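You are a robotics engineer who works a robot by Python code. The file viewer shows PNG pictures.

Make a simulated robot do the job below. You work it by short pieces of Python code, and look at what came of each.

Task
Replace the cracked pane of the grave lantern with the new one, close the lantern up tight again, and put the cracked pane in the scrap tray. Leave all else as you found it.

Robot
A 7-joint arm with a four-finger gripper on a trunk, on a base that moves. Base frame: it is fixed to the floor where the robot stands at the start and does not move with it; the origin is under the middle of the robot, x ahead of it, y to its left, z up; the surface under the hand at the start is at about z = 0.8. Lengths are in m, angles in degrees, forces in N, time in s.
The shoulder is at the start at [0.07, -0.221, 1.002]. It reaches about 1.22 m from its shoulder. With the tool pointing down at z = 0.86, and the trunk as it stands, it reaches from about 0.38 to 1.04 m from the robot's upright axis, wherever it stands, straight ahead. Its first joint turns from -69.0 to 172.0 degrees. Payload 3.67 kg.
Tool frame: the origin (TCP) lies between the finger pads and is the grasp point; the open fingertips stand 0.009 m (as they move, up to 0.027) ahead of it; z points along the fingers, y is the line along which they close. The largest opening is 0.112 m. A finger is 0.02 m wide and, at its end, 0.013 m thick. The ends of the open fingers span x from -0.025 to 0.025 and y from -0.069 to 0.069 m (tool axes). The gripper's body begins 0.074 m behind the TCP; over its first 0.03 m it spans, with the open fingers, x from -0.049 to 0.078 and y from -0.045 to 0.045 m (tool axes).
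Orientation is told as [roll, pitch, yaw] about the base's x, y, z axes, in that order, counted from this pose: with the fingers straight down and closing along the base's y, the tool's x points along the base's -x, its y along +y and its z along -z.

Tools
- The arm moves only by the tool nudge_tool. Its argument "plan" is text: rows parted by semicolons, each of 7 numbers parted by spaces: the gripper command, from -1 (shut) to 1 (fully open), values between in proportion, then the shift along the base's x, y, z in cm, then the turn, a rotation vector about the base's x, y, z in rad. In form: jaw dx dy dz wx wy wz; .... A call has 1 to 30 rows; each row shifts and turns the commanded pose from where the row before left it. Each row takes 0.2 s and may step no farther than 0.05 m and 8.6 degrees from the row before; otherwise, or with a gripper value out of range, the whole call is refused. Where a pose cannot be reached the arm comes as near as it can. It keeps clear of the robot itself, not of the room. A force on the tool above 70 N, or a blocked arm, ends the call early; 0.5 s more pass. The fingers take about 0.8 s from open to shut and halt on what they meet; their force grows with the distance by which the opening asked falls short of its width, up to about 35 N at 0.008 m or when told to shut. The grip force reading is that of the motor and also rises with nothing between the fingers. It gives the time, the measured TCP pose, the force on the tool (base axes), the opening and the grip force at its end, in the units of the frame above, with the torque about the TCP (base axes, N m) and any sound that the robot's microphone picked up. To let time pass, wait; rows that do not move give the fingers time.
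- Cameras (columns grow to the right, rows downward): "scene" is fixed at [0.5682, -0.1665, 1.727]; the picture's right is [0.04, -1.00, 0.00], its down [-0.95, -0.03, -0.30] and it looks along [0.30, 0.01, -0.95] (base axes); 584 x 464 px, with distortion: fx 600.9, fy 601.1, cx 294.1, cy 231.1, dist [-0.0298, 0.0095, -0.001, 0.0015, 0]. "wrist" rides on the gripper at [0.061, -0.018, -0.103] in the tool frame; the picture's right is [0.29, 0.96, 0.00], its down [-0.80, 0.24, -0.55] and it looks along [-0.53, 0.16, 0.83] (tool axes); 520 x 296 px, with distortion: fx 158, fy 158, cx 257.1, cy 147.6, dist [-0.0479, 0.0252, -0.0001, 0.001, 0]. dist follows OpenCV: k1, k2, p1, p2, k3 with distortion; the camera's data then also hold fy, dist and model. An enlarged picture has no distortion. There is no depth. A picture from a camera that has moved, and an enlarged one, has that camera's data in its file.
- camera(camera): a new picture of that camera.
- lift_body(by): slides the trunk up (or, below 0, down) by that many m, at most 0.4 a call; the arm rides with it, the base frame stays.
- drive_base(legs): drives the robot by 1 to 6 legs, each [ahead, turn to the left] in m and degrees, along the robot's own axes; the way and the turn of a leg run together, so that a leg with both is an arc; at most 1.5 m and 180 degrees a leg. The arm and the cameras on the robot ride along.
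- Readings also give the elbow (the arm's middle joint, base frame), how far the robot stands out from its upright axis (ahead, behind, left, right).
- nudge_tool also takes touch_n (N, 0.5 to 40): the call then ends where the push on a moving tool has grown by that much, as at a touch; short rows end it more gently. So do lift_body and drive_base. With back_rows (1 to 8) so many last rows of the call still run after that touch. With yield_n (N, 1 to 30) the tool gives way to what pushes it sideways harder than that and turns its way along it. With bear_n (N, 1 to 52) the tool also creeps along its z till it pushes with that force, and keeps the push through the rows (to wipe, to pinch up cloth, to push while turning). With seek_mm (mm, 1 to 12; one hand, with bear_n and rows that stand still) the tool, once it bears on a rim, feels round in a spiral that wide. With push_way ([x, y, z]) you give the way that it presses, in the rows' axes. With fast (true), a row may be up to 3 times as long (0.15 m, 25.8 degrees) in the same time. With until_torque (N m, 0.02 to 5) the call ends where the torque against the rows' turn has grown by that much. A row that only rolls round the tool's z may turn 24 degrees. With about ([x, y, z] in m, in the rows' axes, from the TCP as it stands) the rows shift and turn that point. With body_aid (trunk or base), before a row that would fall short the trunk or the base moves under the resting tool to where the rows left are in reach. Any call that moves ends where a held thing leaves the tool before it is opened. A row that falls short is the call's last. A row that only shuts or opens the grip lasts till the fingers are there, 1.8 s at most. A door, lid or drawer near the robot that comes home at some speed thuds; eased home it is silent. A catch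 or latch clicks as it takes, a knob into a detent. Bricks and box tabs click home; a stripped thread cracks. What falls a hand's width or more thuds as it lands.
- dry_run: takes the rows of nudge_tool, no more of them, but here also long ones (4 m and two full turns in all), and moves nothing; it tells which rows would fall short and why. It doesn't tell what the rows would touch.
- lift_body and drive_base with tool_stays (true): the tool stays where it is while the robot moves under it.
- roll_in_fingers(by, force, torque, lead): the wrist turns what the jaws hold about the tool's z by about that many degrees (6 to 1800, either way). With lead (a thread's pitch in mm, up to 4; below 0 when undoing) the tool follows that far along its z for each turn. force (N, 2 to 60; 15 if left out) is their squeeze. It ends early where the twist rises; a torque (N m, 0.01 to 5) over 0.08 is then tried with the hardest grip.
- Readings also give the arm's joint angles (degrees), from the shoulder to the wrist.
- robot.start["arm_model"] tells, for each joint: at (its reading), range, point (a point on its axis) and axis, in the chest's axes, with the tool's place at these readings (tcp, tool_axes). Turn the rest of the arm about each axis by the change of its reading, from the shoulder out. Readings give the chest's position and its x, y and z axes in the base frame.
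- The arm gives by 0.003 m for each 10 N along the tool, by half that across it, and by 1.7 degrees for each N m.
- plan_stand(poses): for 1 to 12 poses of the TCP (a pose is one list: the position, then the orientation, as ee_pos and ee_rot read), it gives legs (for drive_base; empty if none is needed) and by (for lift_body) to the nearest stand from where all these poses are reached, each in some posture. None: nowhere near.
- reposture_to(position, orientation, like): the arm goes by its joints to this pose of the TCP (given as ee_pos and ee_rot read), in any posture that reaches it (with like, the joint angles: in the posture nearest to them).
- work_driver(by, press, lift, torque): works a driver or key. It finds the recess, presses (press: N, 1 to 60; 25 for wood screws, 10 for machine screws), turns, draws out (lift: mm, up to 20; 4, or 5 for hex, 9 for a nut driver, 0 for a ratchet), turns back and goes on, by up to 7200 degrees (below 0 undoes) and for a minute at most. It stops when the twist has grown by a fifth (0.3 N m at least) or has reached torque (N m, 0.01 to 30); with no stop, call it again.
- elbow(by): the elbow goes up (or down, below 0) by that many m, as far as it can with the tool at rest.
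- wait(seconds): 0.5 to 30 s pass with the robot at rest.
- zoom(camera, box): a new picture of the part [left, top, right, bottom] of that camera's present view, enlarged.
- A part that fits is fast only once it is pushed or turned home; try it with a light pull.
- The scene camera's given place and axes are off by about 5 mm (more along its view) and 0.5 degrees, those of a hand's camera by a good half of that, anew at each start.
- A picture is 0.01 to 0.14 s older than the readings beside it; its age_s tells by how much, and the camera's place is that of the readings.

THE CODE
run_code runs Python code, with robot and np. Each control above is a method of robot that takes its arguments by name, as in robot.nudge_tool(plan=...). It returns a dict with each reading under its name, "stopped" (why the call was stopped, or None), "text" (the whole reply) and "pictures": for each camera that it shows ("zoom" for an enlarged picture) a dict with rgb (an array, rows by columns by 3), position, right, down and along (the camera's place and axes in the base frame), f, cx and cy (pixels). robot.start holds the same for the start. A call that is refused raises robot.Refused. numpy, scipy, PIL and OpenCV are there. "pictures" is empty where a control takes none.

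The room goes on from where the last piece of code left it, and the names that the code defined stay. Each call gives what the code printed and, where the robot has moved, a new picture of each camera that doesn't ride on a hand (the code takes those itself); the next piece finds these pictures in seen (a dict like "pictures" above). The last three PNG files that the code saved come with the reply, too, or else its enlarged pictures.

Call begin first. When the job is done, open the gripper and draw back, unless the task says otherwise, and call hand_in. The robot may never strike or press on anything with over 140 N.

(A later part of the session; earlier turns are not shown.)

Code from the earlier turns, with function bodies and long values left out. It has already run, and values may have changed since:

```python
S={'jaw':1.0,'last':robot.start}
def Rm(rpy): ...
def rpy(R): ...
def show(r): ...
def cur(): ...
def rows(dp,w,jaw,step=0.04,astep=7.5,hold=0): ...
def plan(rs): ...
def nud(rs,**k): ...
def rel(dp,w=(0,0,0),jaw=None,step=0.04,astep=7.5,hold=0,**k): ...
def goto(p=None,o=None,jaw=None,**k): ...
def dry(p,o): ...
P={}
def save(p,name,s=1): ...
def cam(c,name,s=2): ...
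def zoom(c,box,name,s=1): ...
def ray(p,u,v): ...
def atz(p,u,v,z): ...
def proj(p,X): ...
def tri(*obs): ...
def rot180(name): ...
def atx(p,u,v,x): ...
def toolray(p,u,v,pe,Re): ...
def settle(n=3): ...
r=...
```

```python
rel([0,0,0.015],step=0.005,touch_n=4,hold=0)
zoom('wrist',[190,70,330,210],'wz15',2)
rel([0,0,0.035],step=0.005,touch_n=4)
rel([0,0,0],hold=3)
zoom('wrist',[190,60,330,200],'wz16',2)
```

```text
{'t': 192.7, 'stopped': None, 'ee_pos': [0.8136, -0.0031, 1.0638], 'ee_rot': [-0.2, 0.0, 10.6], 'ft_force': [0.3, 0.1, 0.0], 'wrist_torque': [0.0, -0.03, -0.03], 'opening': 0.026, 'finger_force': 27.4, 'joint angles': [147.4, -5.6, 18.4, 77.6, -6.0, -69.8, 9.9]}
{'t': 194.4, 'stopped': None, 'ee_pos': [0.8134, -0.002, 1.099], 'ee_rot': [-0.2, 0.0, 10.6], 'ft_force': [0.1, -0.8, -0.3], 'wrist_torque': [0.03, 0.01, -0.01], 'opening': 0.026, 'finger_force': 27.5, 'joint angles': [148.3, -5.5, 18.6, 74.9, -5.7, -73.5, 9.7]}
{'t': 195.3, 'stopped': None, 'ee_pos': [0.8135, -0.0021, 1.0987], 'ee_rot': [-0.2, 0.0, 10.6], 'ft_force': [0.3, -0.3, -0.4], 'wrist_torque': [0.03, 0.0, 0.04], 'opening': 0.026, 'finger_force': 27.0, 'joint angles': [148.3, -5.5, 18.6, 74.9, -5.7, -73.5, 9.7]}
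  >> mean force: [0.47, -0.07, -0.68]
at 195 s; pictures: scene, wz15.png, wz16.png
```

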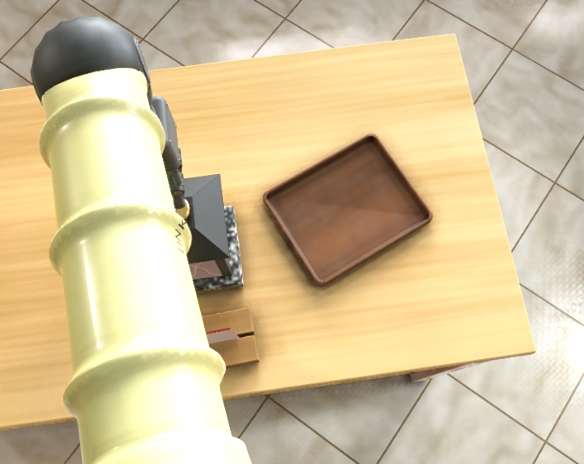

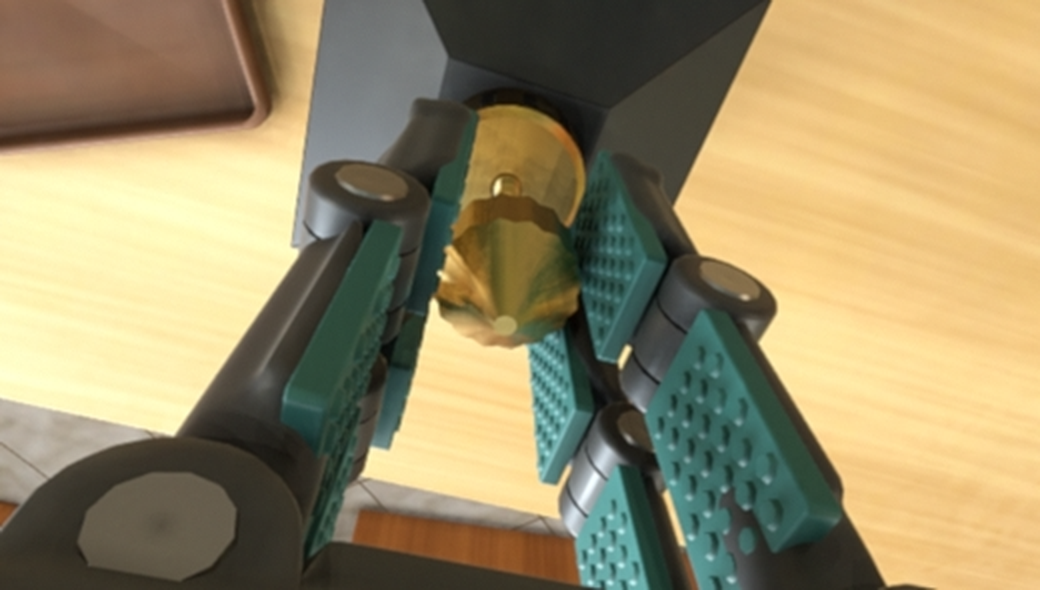

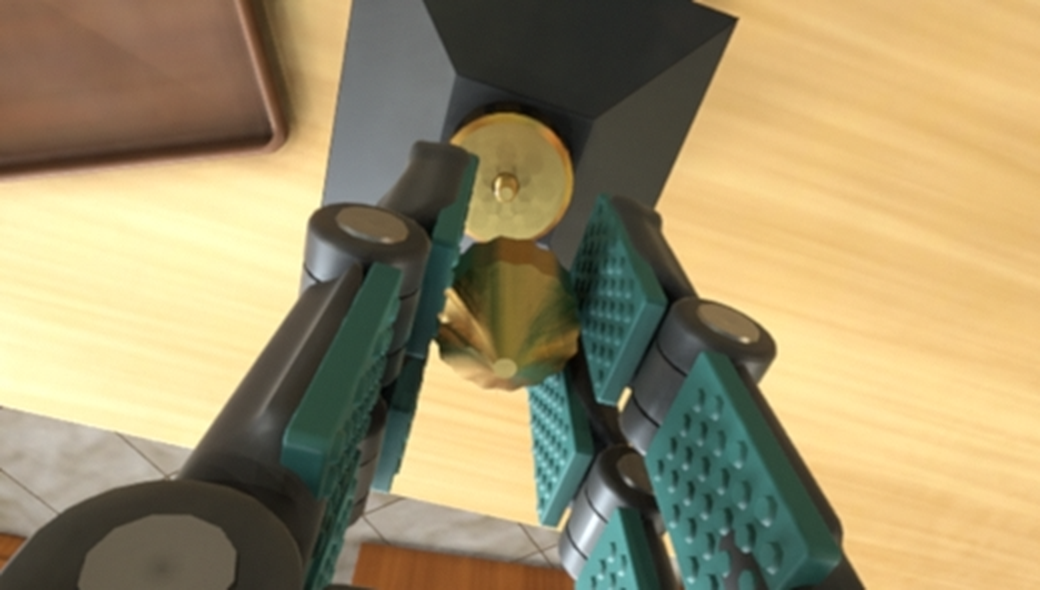

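```python
print(atz(P['z1'],0,0,0.8))
sc=robot.start['pictures']['scene']
for u,v in [(0,430),(210,400),(535,352),(455,35),(0,88)]: print(atz(sc,u,v,0.8))
rel([-0.02,0.10,0.0],step=0.025)
goto([0.68,0.17,0.95],[0,0,10.4],step=0.025)
goto([0.68,0.17,0.86],[0,0,10.4],step=0.025)
rel([0,0,-0.045],step=0.002,touch_n=2)
rel([0,0,0],hold=3)
zoom('wrist',[190,60,330,200],'wz17',2)
```

```text
[0.9902 0.2665 0.8   ]
[0.5369 0.2684 0.8   ]
[ 0.5927 -0.04    0.8   ]
[ 0.6804 -0.5306  0.8   ]
[ 1.2434 -0.4338  0.8   ]
[1.1073 0.3731 0.8   ]
{'t': 196.8, 'stopped': None, 'ee_pos': [0.792, 0.0985, 1.0983], 'ee_rot': [0.0, -0.1, 10.6], 'ft_force': [-0.6, -0.2, -0.3], 'wrist_torque': [0.02, -0.03, -0.04], 'opening': 0.026, 'finger_force': 27.4, 'joint angles': [148.3, -11.7, 22.1, 72.1, -2.3, -74.3, 14.9]}
{'t': 198.8, 'stopped': None, 'ee_pos': [0.6805, 0.1693, 0.95], 'ee_rot': [-0.1, -0.3, 10.6], 'ft_force': [0.5, -0.3, -1.0], 'wrist_torque': [0.0, -0.03, 0.0], 'opening': 0.026, 'finger_force': 26.8, 'joint angles': [148.3, -11.6, 34.0, 92.7, -11.0, -55.1, 30.5]}
{'t': 200.0, 'stopped': None, 'ee_pos': [0.6788, 0.1696, 0.8615], 'ee_rot': [-0.1, 0.1, 10.1], 'ft_force': [0.2, 0.5, -1.1], 'wrist_torque': [-0.01, -0.03, 0.02], 'opening': 0.026, 'finger_force': 27.2, 'joint angles': [143.0, -14.0, 32.1, 95.2, -12.4, -47.2, 32.0]}
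{'t': 204.1, 'stopped': "stopped in row 18: the force on the tool changed by as much as was asked; the commanded pose now lies on the row's line, as far along as the tool got", 'ee_pos': [0.6817, 0.1699, 0.8282], 'ee_rot': [-0.1, 0.1, 10.1], 'ft_force': [-0.8, 0.9, 0.5], 'wrist_torque': [0.0, 0.04, -0.01], 'opening': 0.0255, 'finger_force': 27.3, 'joint angles': [140.0, -13.8, 32.4, 95.5, -15.8, -45.0, 34.5]}
{'t': 204.9, 'stopped': None, 'ee_pos': [0.6818, 0.1699, 0.8282], 'ee_rot': [-0.1, 0.1, 10.1], 'ft_force': [0.1, -0.1, 0.5], 'wrist_torque': [-0.03, 0.03, 0.0], 'opening': 0.0255, 'finger_force': 26.6, 'joint angles': [140.0, -13.8, 32.4, 95.5, -15.8, -45.0, 34.5]}
  >> mean force: [-0.03, 0.71, 0.55]
at 205 s; pictures: scene, wz17.png
```

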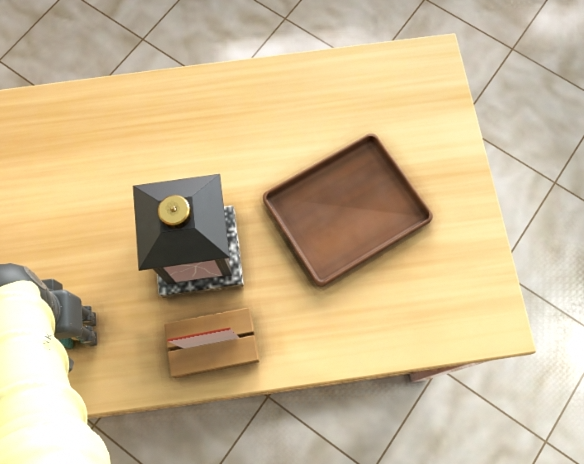

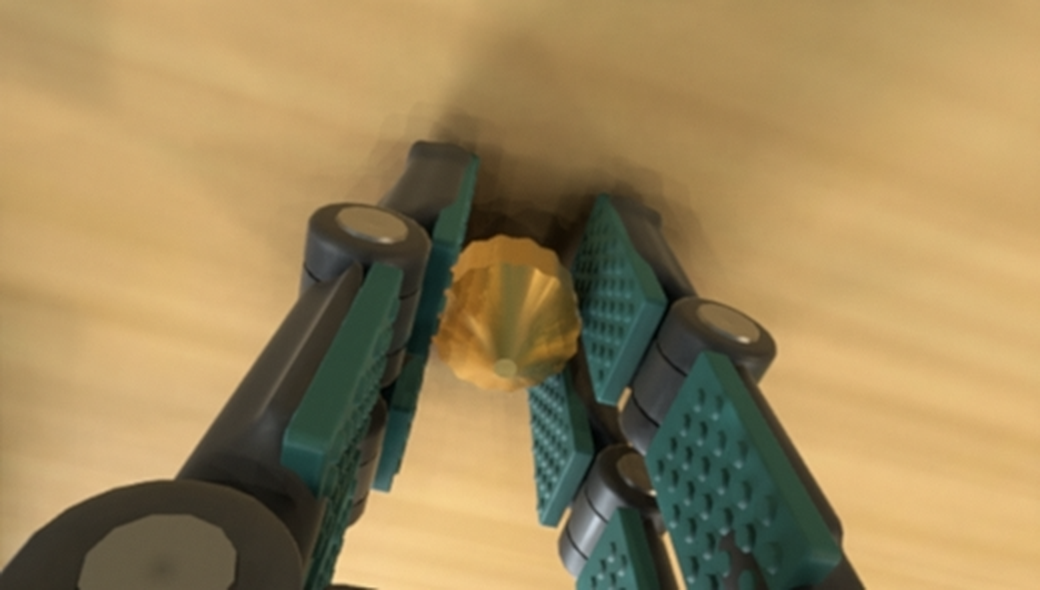

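```python
KNOB=cur()[0].copy()
rel([0,0,0],jaw=-0.56,hold=2)
rel([0,0,0],jaw=-0.45,hold=2)
rel([0,0,0],jaw=-0.1,hold=2)
zoom('wrist',[190,60,330,200],'wz18',2)
rel([0,0,0.06],step=0.02)
zoom('wrist',[190,60,330,200],'wz19',2)
rel([0,0,0.2])
zoom('scene',[135,170,235,280],'z5',2)
```

```text
{'t': 206.0, 'stopped': None, 'ee_pos': [0.6814, 0.1703, 0.8279], 'ee_rot': [-0.1, 0.1, 10.1], 'ft_force': [0.5, -0.8, 0.7], 'wrist_torque': [-0.01, -0.03, 0.01], 'opening': 0.0255, 'finger_force': 2.4, 'joint angles': [140.0, -13.8, 32.5, 95.5, -15.8, -45.0, 34.5]}
  >> mean force: [-0.23, 0.36, -0.14]
{'t': 206.9, 'stopped': None, 'ee_pos': [0.6816, 0.1702, 0.8287], 'ee_rot': [-0.1, 0.2, 10.1], 'ft_force': [-0.2, -0.1, 0.1], 'wrist_torque': [-0.02, 0.0, -0.04], 'opening': 0.0303, 'finger_force': 0.1, 'joint angles': [140.1, -13.8, 32.5, 95.4, -15.7, -45.1, 34.5]}
  >> mean force: [-0.08, -0.35, -0.15]
{'t': 207.9, 'stopped': None, 'ee_pos': [0.6817, 0.1701, 0.8285], 'ee_rot': [-0.1, 0.2, 10.1], 'ft_force': [-0.3, 0.0, 0.5], 'wrist_torque': [0.01, 0.04, -0.03], 'opening': 0.0503, 'finger_force': 0.0, 'joint angles': [140.0, -13.8, 32.5, 95.4, -15.7, -45.1, 34.5]}
  >> mean force: [0.22, 0.06, -0.07]
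{'t': 209.0, 'stopped': None, 'ee_pos': [0.6815, 0.1691, 0.8878], 'ee_rot': [-0.1, 0.1, 10.1], 'ft_force': [0.0, 0.0, -0.2], 'wrist_torque': [0.0, 0.01, 0.0], 'opening': 0.0503, 'finger_force': 0.1, 'joint angles': [144.0, -11.9, 34.0, 94.6, -14.5, -50.1, 33.5]}
{'t': 210.5, 'stopped': None, 'ee_pos': [0.6817, 0.1685, 1.0855], 'ee_rot': [0.0, 0.1, 10.1], 'ft_force': [0.1, 0.8, 0.0], 'wrist_torque': [-0.02, 0.02, 0.01], 'opening': 0.0503, 'finger_force': 0.1, 'joint angles': [152.8, -7.5, 37.9, 85.0, -11.7, -69.3, 31.2]}
at 210 s; pictures: scene, wz18.png, wz19.png, z5.png
```

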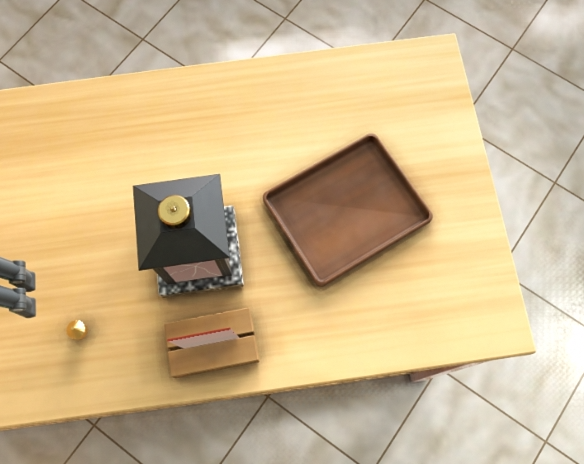

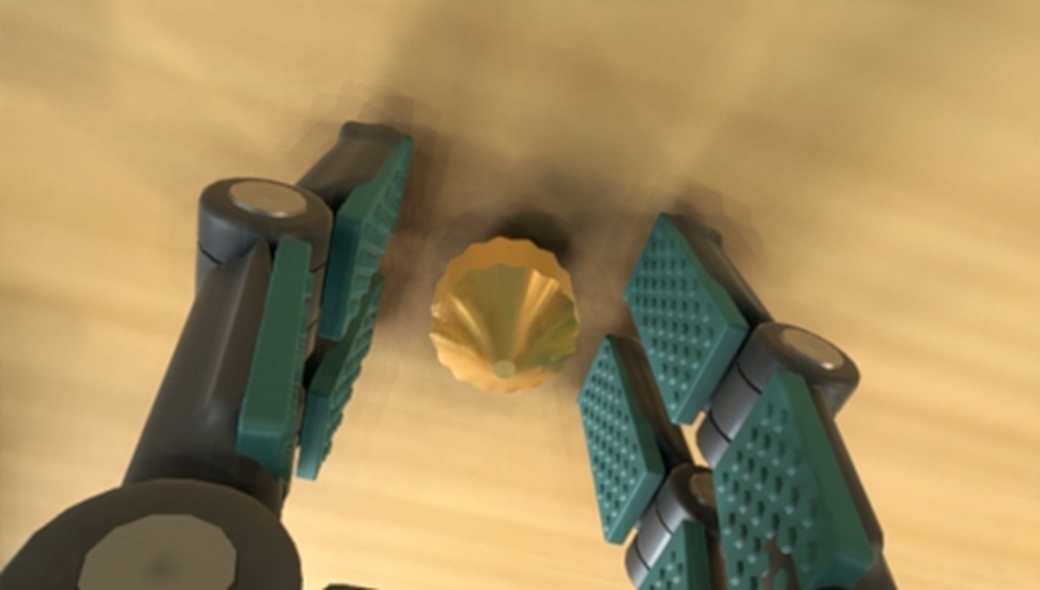

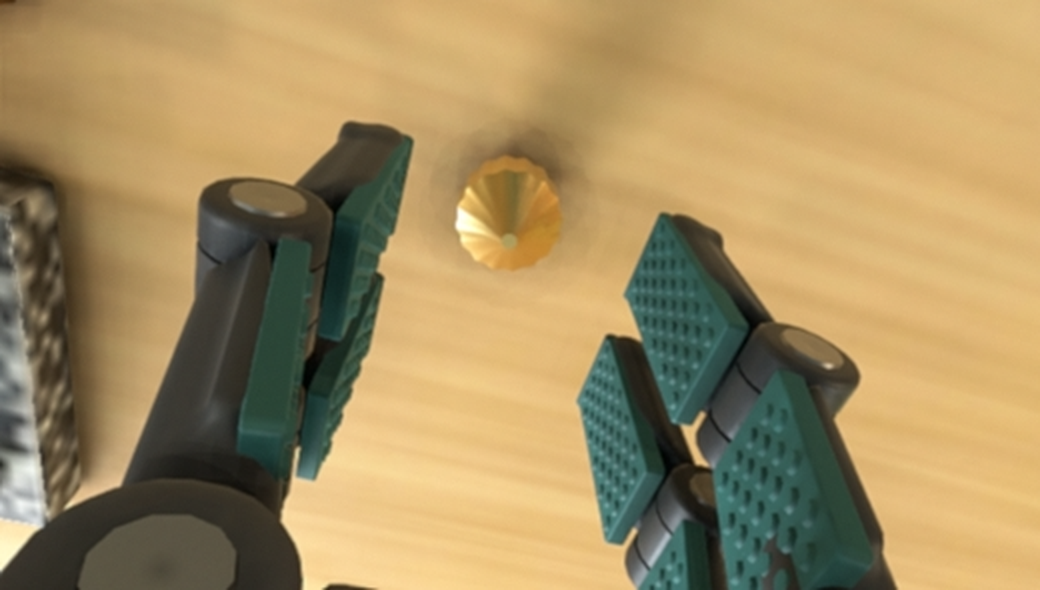

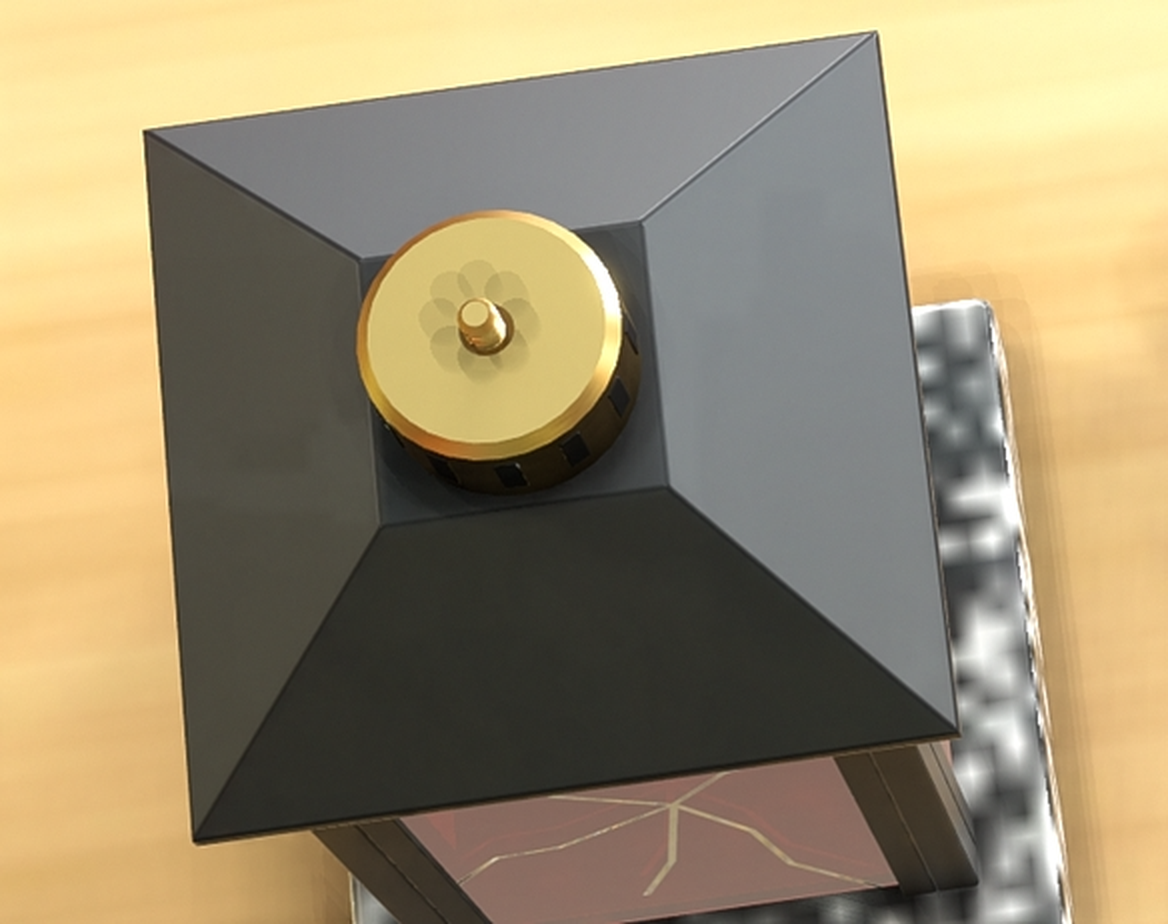

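```python
goto([0.813,-0.003,1.08],[0,0,10.4],jaw=0.15,hold=1)
settle()
goto([0.813,-0.003,1.04],[0,0,10.4],step=0.02)
goto([0.813,-0.003,1.019],step=0.005,touch_n=3)
zoom('wrist',[190,60,330,200],'wz20',2)
rel([0,0,0],jaw=-0.15,hold=1)
rel([0,0,0],jaw=-0.34,hold=4)
zoom('wrist',[190,60,330,200],'wz21',2)
```

```text
{'t': 212.4, 'stopped': None, 'ee_pos': [0.8118, -0.0031, 1.083], 'ee_rot': [0.0, 0.2, 10.0], 'ft_force': [-0.2, -0.6, 0.6], 'wrist_torque': [0.02, -0.03, -0.01], 'opening': 0.0643, 'finger_force': 0.1, 'joint angles': [144.7, 2.2, 29.7, 76.5, -19.0, -73.7, 19.3]}
avg [ 0.8123 -0.0024  1.0835] [-0.1, 0.2, 10.7]
{'t': 216.4, 'stopped': None, 'ee_pos': [0.8119, -0.002, 1.0373], 'ee_rot': [-0.1, 0.0, 10.2], 'ft_force': [0.3, -0.2, 0.6], 'wrist_torque': [0.04, 0.03, 0.02], 'opening': 0.0643, 'finger_force': 0.1, 'joint angles': [143.3, 1.9, 28.6, 79.5, -19.3, -69.1, 19.6]}
{'t': 217.6, 'stopped': None, 'ee_pos': [0.8149, -0.0042, 1.0203], 'ee_rot': [-0.1, 0.1, 10.2], 'ft_force': [0.8, 0.1, -0.6], 'wrist_torque': [0.01, 0.0, -0.01], 'opening': 0.0643, 'finger_force': 0.1, 'joint angles': [142.5, 1.7, 28.1, 80.2, -19.5, -67.5, 19.7]}
{'t': 218.5, 'stopped': None, 'ee_pos': [0.8151, -0.0024, 1.0205], 'ee_rot': [-0.1, 0.1, 10.2], 'ft_force': [0.2, -0.2, 0.6], 'wrist_torque': [-0.01, -0.01, -0.03], 'opening': 0.0474, 'finger_force': 0.1, 'joint angles': [142.5, 1.7, 28.2, 80.2, -19.4, -67.5, 19.7]}
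  >> mean force: [0.14, -0.18, -0.1]
{'t': 219.8, 'stopped': None, 'ee_pos': [0.8148, -0.0028, 1.0209], 'ee_rot': [0.0, -0.2, 10.2], 'ft_force': [-1.2, 0.4, -0.6], 'wrist_torque': [-0.03, 0.01, 0.0], 'opening': 0.0372, 'finger_force': 0.0, 'joint angles': [142.6, 1.7, 28.1, 80.4, -19.5, -67.2, 19.7]}
  >> mean force: [-0.08, 0.18, -0.08]
at 220 s; pictures: scene, wz20.png, wz21.png
```

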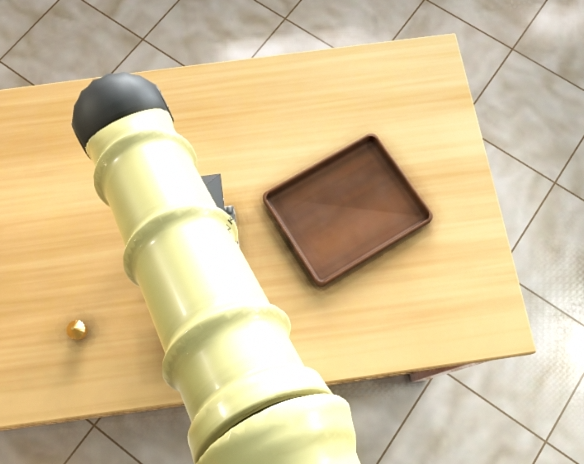

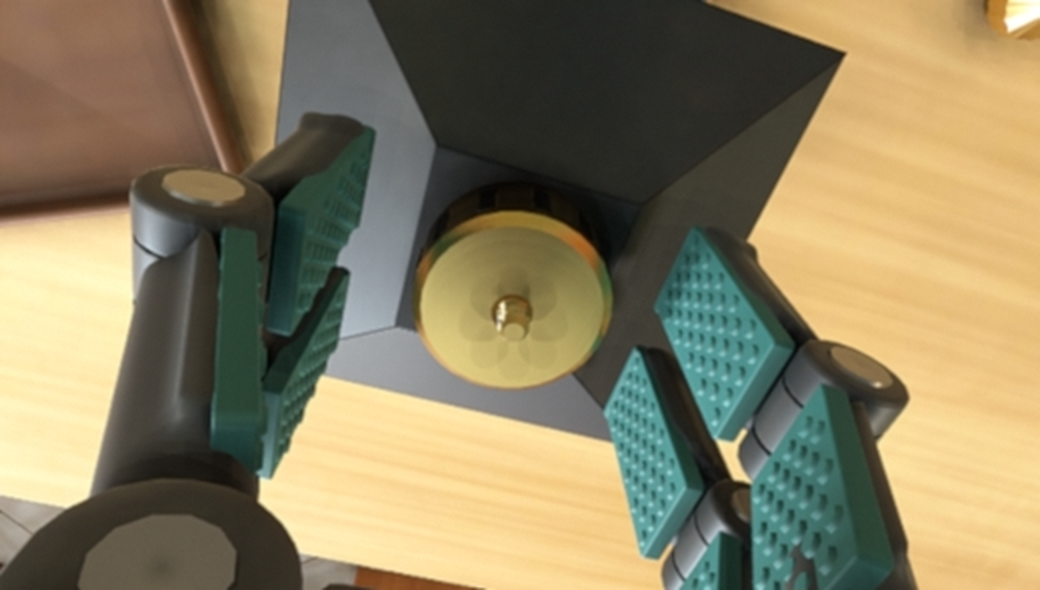

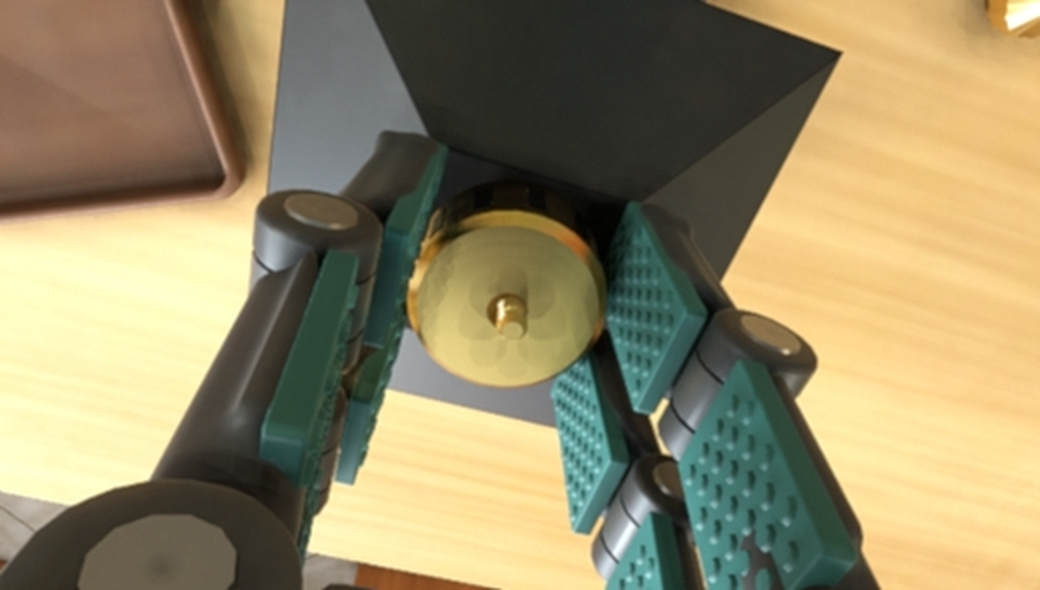

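```python
rel([-0.0004,0.0002,0],jaw=-0.5,hold=4)
ROOF0=cur()
zoom('wrist',[190,60,330,200],'wz22',2)
for i in range(3):
    r=rel([0,0,0.002],hold=2)
    if r['mean force'][2]<-8: break
zoom('wrist',[190,60,330,200],'wz23',2)
```

```text
{'t': 221.2, 'stopped': None, 'ee_pos': [0.8132, -0.0038, 1.0193], 'ee_rot': [0.0, -0.1, 10.1], 'ft_force': [0.4, 0.0, 0.7], 'wrist_torque': [0.08, 0.04, 0.01], 'opening': 0.0361, 'finger_force': 34.2, 'joint angles': [142.7, 1.7, 28.1, 80.5, -19.5, -67.2, 19.7]}
  >> mean force: [-0.5, -0.07, 0.79]
{'t': 221.9, 'stopped': None, 'ee_pos': [0.8142, -0.0033, 1.0225], 'ee_rot': [0.1, -0.1, 10.2], 'ft_force': [-2.2, 0.2, -1.7], 'wrist_torque': [-0.03, 0.01, -0.03], 'opening': 0.0361, 'finger_force': 34.4, 'joint angles': [142.7, 1.7, 28.1, 80.4, -19.4, -67.3, 19.7]}
  >> mean force: [-1.18, -0.12, -1.84]
{'t': 222.6, 'stopped': None, 'ee_pos': [0.8141, -0.0039, 1.0244], 'ee_rot': [0.1, -0.1, 10.2], 'ft_force': [-1.1, 1.6, -2.1], 'wrist_torque': [0.0, -0.01, -0.02], 'opening': 0.0361, 'finger_force': 33.7, 'joint angles': [142.8, 1.8, 28.2, 80.3, -19.4, -67.5, 19.6]}
  >> mean force: [-1.31, 0.69, -1.78]
{'t': 223.3, 'stopped': None, 'ee_pos': [0.8134, -0.0033, 1.0268], 'ee_rot': [0.1, -0.1, 10.2], 'ft_force': [-1.3, 0.6, -2.1], 'wrist_torque': [0.01, -0.01, -0.01], 'opening': 0.0361, 'finger_force': 34.9, 'joint angles': [142.9, 1.8, 28.2, 80.2, -19.3, -67.7, 19.6]}
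  >> mean force: [-1.42, 0.74, -2.34]
at 223 s; pictures: scene, wz22.png, wz23.png
```

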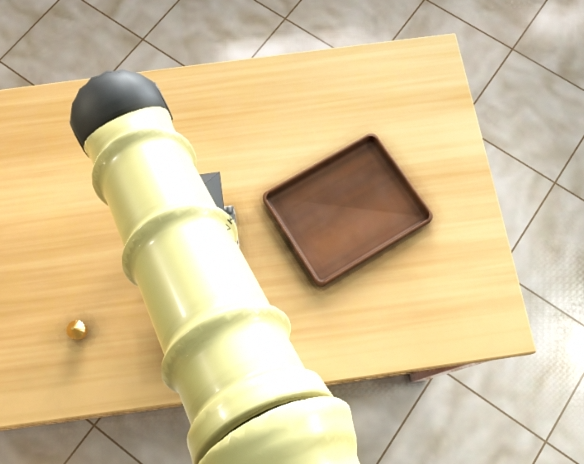

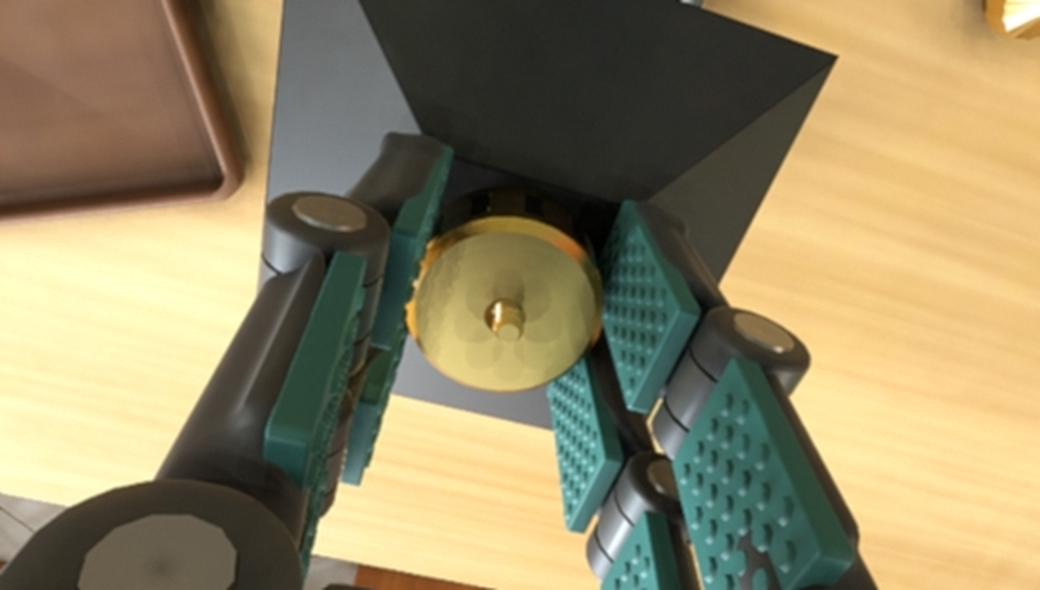

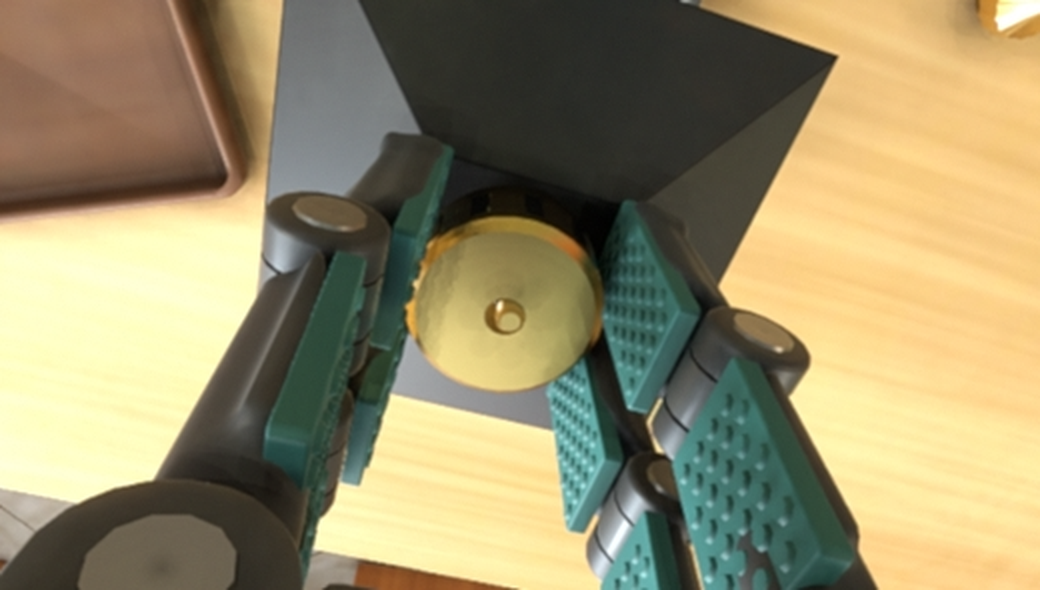

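```python
rel([-0.0005,0.0005,0.002],hold=1)
r=rel([0,0,0.095],step=0.005,touch_n=6)
rel([0,0,0],hold=3)
cam('wrist','w24')
zoom('scene',[110,130,290,330],'z6',1.5)
```

```text
{'t': 224.1, 'stopped': None, 'ee_pos': [0.8128, -0.0025, 1.0282], 'ee_rot': [0.0, -0.1, 10.2], 'ft_force': [-0.1, -1.0, -1.7], 'wrist_torque': [0.01, 0.0, -0.03], 'opening': 0.0361, 'finger_force': 34.3, 'joint angles': [143.0, 1.7, 28.2, 80.2, -19.3, -67.8, 19.6]}
{'t': 228.3, 'stopped': None, 'ee_pos': [0.8134, -0.0042, 1.1246], 'ee_rot': [0.0, -0.1, 10.2], 'ft_force': [-0.5, 0.4, -1.7], 'wrist_torque': [0.01, 0.02, 0.0], 'opening': 0.0361, 'finger_force': 34.0, 'joint angles': [145.9, 1.8, 29.7, 73.1, -17.9, -77.5, 18.2]}
{'t': 229.2, 'stopped': None, 'ee_pos': [0.8137, -0.004, 1.1241], 'ee_rot': [0.0, -0.1, 10.2], 'ft_force': [-0.4, 0.5, -1.7], 'wrist_torque': [0.02, 0.03, 0.04], 'opening': 0.0361, 'finger_force': 33.8, 'joint angles': [145.9, 1.8, 29.7, 73.1, -17.9, -77.5, 18.2]}
  >> mean force: [0.08, -0.18, -1.51]
at 229 s; pictures: scene, w24.png, z6.png
```

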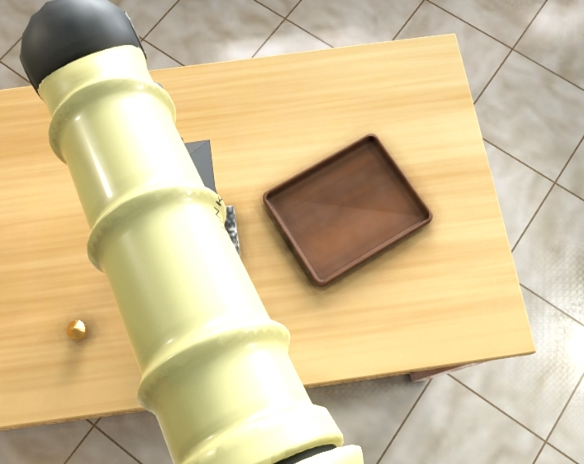

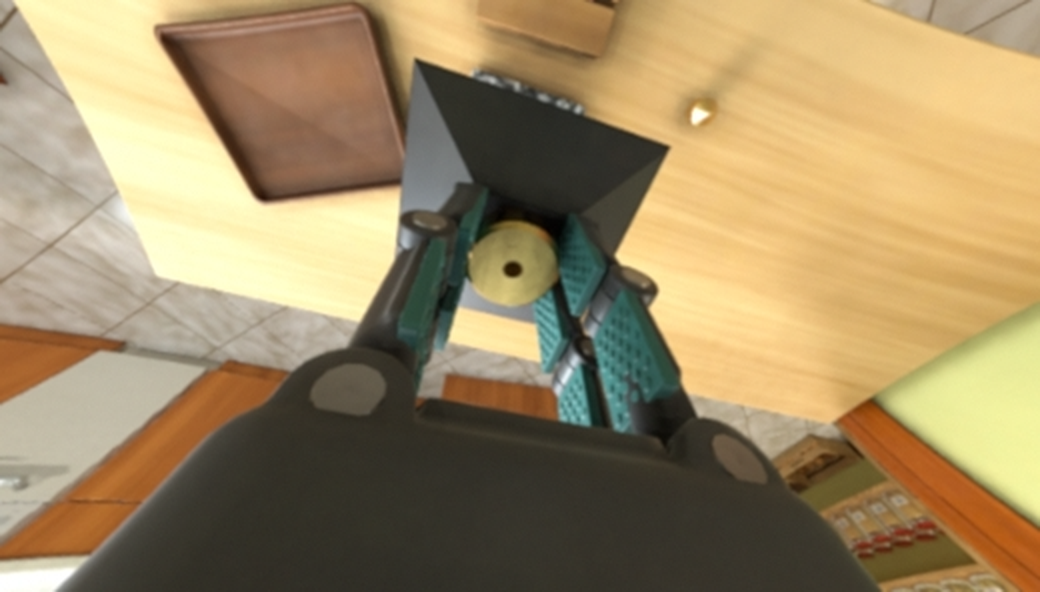

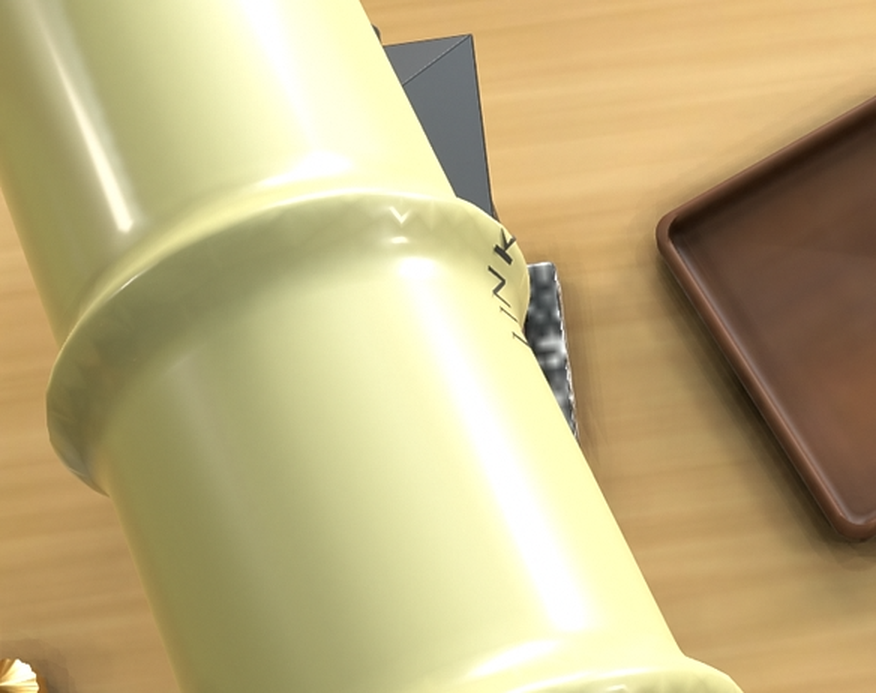

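```python
goto([0.81,0.22,1.125],step=0.02)
goto([0.81,0.22,0.90],step=0.02,touch_n=8)
rel([0,0,-0.05],step=0.003,touch_n=3)
rel([0,0,0],hold=3)
zoom('wrist',[190,60,330,200],'wz25',2)
```

```text
{'t': 232.1, 'stopped': None, 'ee_pos': [0.8089, 0.2209, 1.1241], 'ee_rot': [0.0, -0.1, 10.1], 'ft_force': [0.0, 0.5, -1.9], 'wrist_torque': [0.02, -0.04, 0.03], 'opening': 0.0361, 'finger_force': 33.9, 'joint angles': [138.6, -15.3, 35.3, 53.2, -12.9, -84.8, 27.2]}
{'t': 241.5, 'stopped': None, 'ee_pos': [0.8101, 0.2194, 0.8998], 'ee_rot': [0.0, -0.2, 10.2], 'ft_force': [-0.9, 0.1, -2.1], 'wrist_torque': [0.02, 0.02, 0.01], 'opening': 0.0361, 'finger_force': 34.0, 'joint angles': [130.4, -14.8, 34.2, 68.2, -19.0, -63.8, 31.7]}
{'t': 244.7, 'stopped': "stopped in row 13: the force on the tool changed by as much as was asked; the commanded pose now lies on the row's line, as far along as the tool got", 'ee_pos': [0.8115, 0.2205, 0.867], 'ee_rot': [0.0, -0.1, 10.2], 'ft_force': [0.4, 1.2, -1.7], 'wrist_torque': [-0.01, 0.02, -0.01], 'opening': 0.0361, 'finger_force': 34.4, 'joint angles': [128.3, -15.0, 33.9, 68.7, -20.3, -61.7, 32.4]}
{'t': 245.5, 'stopped': None, 'ee_pos': [0.8115, 0.2205, 0.8683], 'ee_rot': [0.0, -0.1, 10.2], 'ft_force': [0.1, -0.1, -1.8], 'wrist_torque': [-0.01, 0.02, 0.02], 'opening': 0.0361, 'finger_force': 34.6, 'joint angles': [128.4, -15.0, 33.9, 68.9, -20.2, -61.6, 32.5]}
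  >> mean force: [0.0, 0.07, -1.84]
at 246 s; pictures: scene, wz25.png
```

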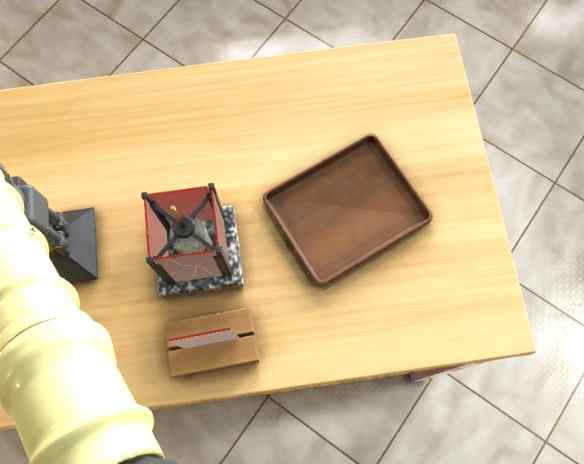

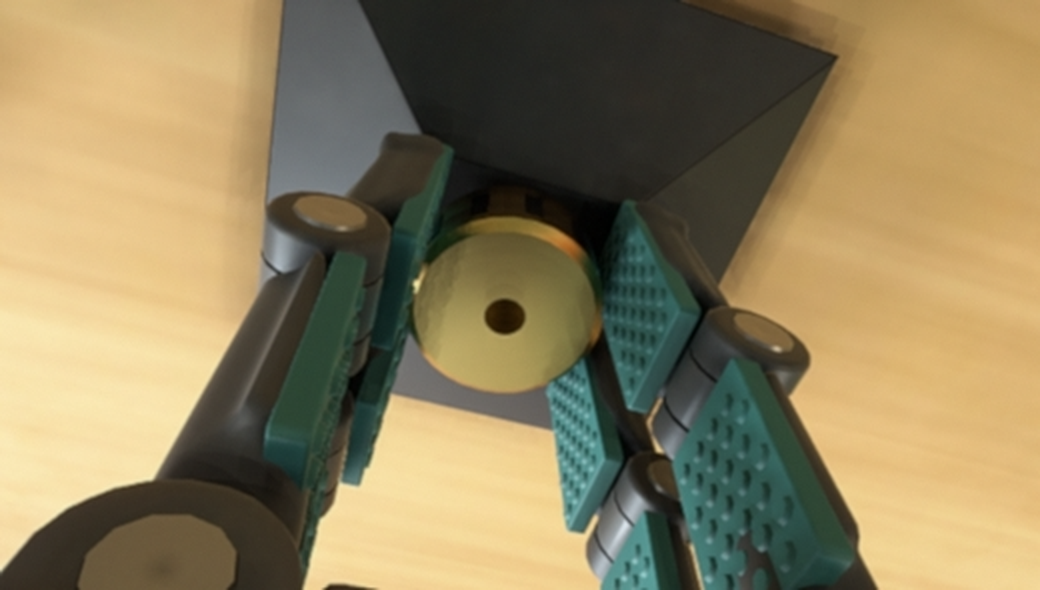

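```python
for i in range(5):
    r=rel([0,0,-0.0007],hold=2)
    if r['mean force'][2]>-0.3: break
ROOF1=cur()
rel([0,0,0],jaw=-0.33,hold=2)
rel([0,0,0],jaw=0.1,hold=2)
zoom('wrist',[190,60,330,200],'wz26',2)
rel([0,0,0.05],step=0.02)
rel([-0.05,0,0.19])
zoom('scene',[135,175,245,295],'z7',2)
zoom('scene',[155,295,270,385],'z8',2)
```

```text
{'t': 246.2, 'stopped': None, 'ee_pos': [0.8118, 0.2205, 0.8682], 'ee_rot': [0.0, -0.2, 10.2], 'ft_force': [-0.1, 0.8, 0.8], 'wrist_torque': [-0.11, 0.0, 0.02], 'opening': 0.0361, 'finger_force': 34.4, 'joint angles': [128.4, -15.0, 33.9, 68.8, -20.2, -61.6, 32.4]}
  >> mean force: [-0.07, 0.06, -0.28]
{'t': 247.1, 'stopped': None, 'ee_pos': [0.8122, 0.2204, 0.8669], 'ee_rot': [0.0, -0.1, 10.2], 'ft_force': [-0.5, 0.5, 0.0], 'wrist_torque': [-0.05, -0.01, 0.0], 'opening': 0.0373, 'finger_force': 0.2, 'joint angles': [128.3, -15.1, 33.8, 68.7, -20.3, -61.6, 32.4]}
  >> mean force: [0.04, -0.05, 0.24]
{'t': 248.0, 'stopped': None, 'ee_pos': [0.8107, 0.2208, 0.8669], 'ee_rot': [0.0, -0.1, 10.2], 'ft_force': [0.6, 0.5, 0.4], 'wrist_torque': [0.03, 0.01, 0.01], 'opening': 0.0618, 'finger_force': 0.1, 'joint angles': [128.3, -15.0, 33.9, 68.8, -20.2, -61.5, 32.4]}
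  >> mean force: [-0.09, -0.07, 0.13]
{'t': 249.1, 'stopped': None, 'ee_pos': [0.8111, 0.2188, 0.9171], 'ee_rot': [0.0, -0.1, 10.2], 'ft_force': [0.6, 0.4, -0.3], 'wrist_torque': [0.01, 0.02, 0.0], 'opening': 0.0618, 'finger_force': 0.0, 'joint angles': [131.1, -14.5, 34.8, 67.4, -19.0, -65.4, 31.6]}
{'t': 250.5, 'stopped': None, 'ee_pos': [0.7615, 0.2199, 1.1068], 'ee_rot': [0.0, -0.2, 10.2], 'ft_force': [1.1, -1.0, 0.0], 'wrist_torque': [-0.02, 0.07, 0.01], 'opening': 0.0618, 'finger_force': 0.0, 'joint angles': [142.7, -11.7, 40.1, 65.3, -16.0, -78.8, 32.0]}
at 250 s; pictures: scene, wz26.png, z7.png, z8.png
```

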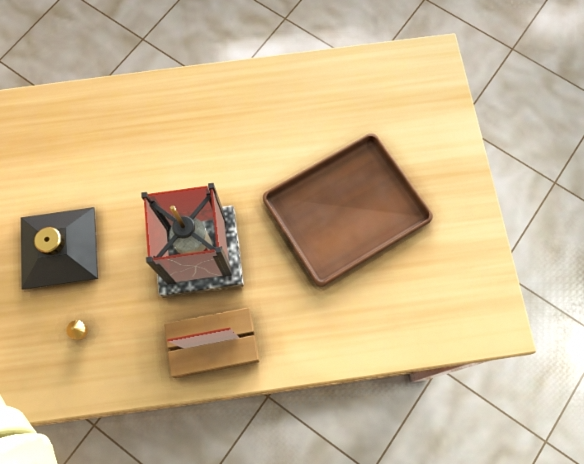

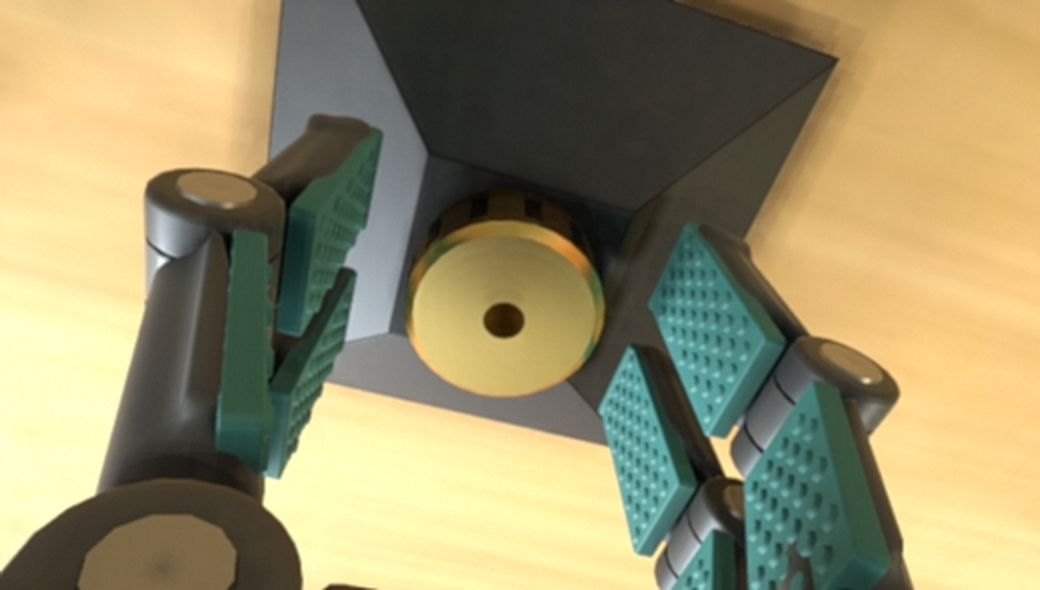

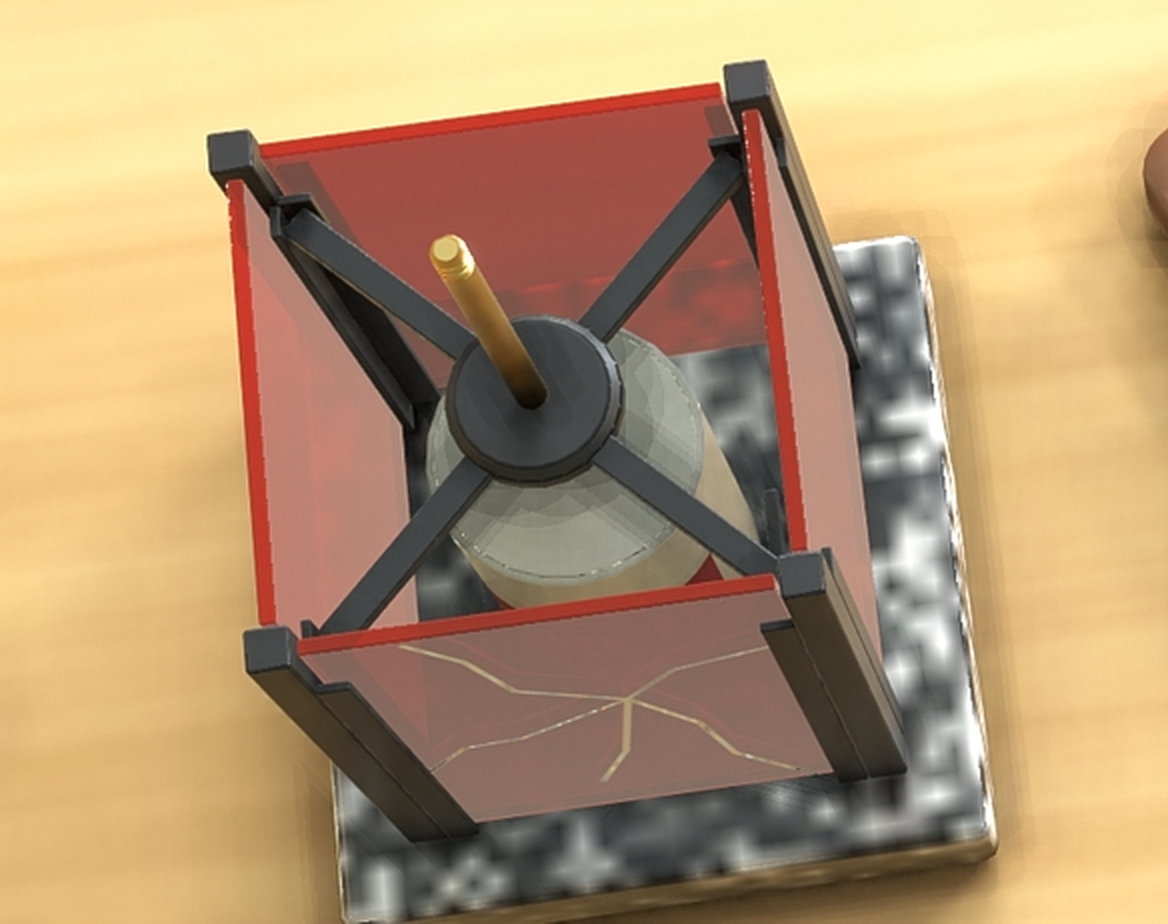

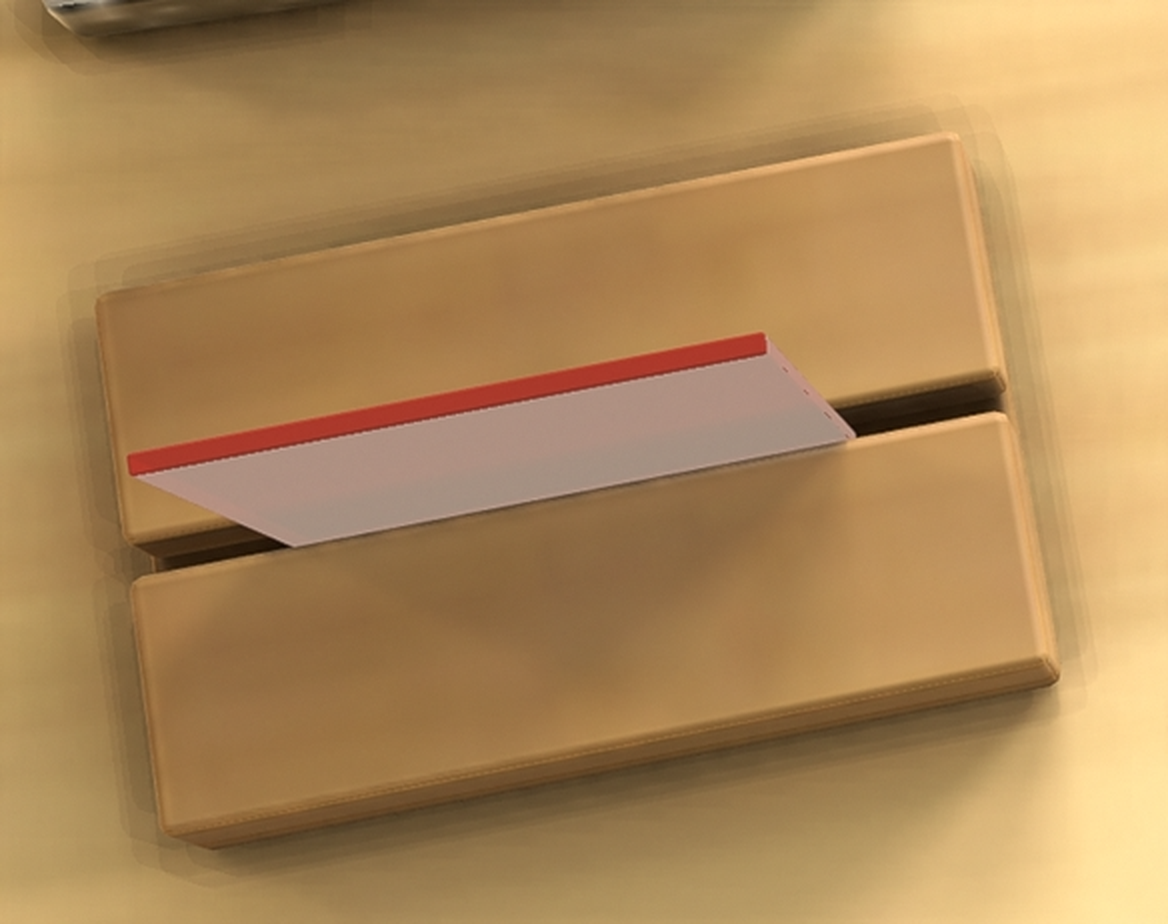

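```python
goto([0.76,0.05,1.11],[0,0,-79.6],jaw=-0.6)
goto([0.7678,-0.0113,1.08],[0,0,-79.6],hold=2)
settle()
cam('wrist','w27')
zoom('wrist',[190,20,330,160],'wz27',2)
goto([0.7678,-0.0113,1.05],[0,0,-79.6],hold=2)
zoom('wrist',[190,20,330,160],'wz28',2)
```

```text
{'t': 253.5, 'stopped': None, 'ee_pos': [0.7589, 0.049, 1.1097], 'ee_rot': [-0.1, 0.3, -79.5], 'ft_force': [0.0, -0.6, 0.1], 'wrist_torque': [-0.02, 0.01, -0.02], 'opening': 0.0229, 'finger_force': 0.0, 'joint angles': [154.3, -10.2, 18.4, 80.4, 1.1, -72.1, 100.0]}
{'t': 254.5, 'stopped': None, 'ee_pos': [0.7693, -0.0102, 1.0795], 'ee_rot': [-0.1, -0.2, -79.7], 'ft_force': [-0.7, 0.1, 0.3], 'wrist_torque': [-0.01, 0.02, 0.01], 'opening': 0.0229, 'finger_force': 0.0, 'joint angles': [153.5, -7.1, 15.8, 84.6, -1.1, -68.2, 97.3]}
  >> mean force: [0.07, -1.06, -0.84]
avg [ 0.7686 -0.0097  1.0816] [-0.1, -0.3, -79.7]
{'t': 258.1, 'stopped': None, 'ee_pos': [0.7664, -0.0121, 1.0492], 'ee_rot': [0.0, 0.2, -79.7], 'ft_force': [-0.4, 0.4, -0.4], 'wrist_torque': [-0.03, -0.04, -0.03], 'opening': 0.0229, 'finger_force': 0.0, 'joint angles': [152.5, -6.7, 16.1, 87.1, -1.6, -64.6, 97.7]}
  >> mean force: [0.13, 0.2, -0.4]
at 258 s; pictures: scene, w27.png, wz27.png, wz28.png
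```

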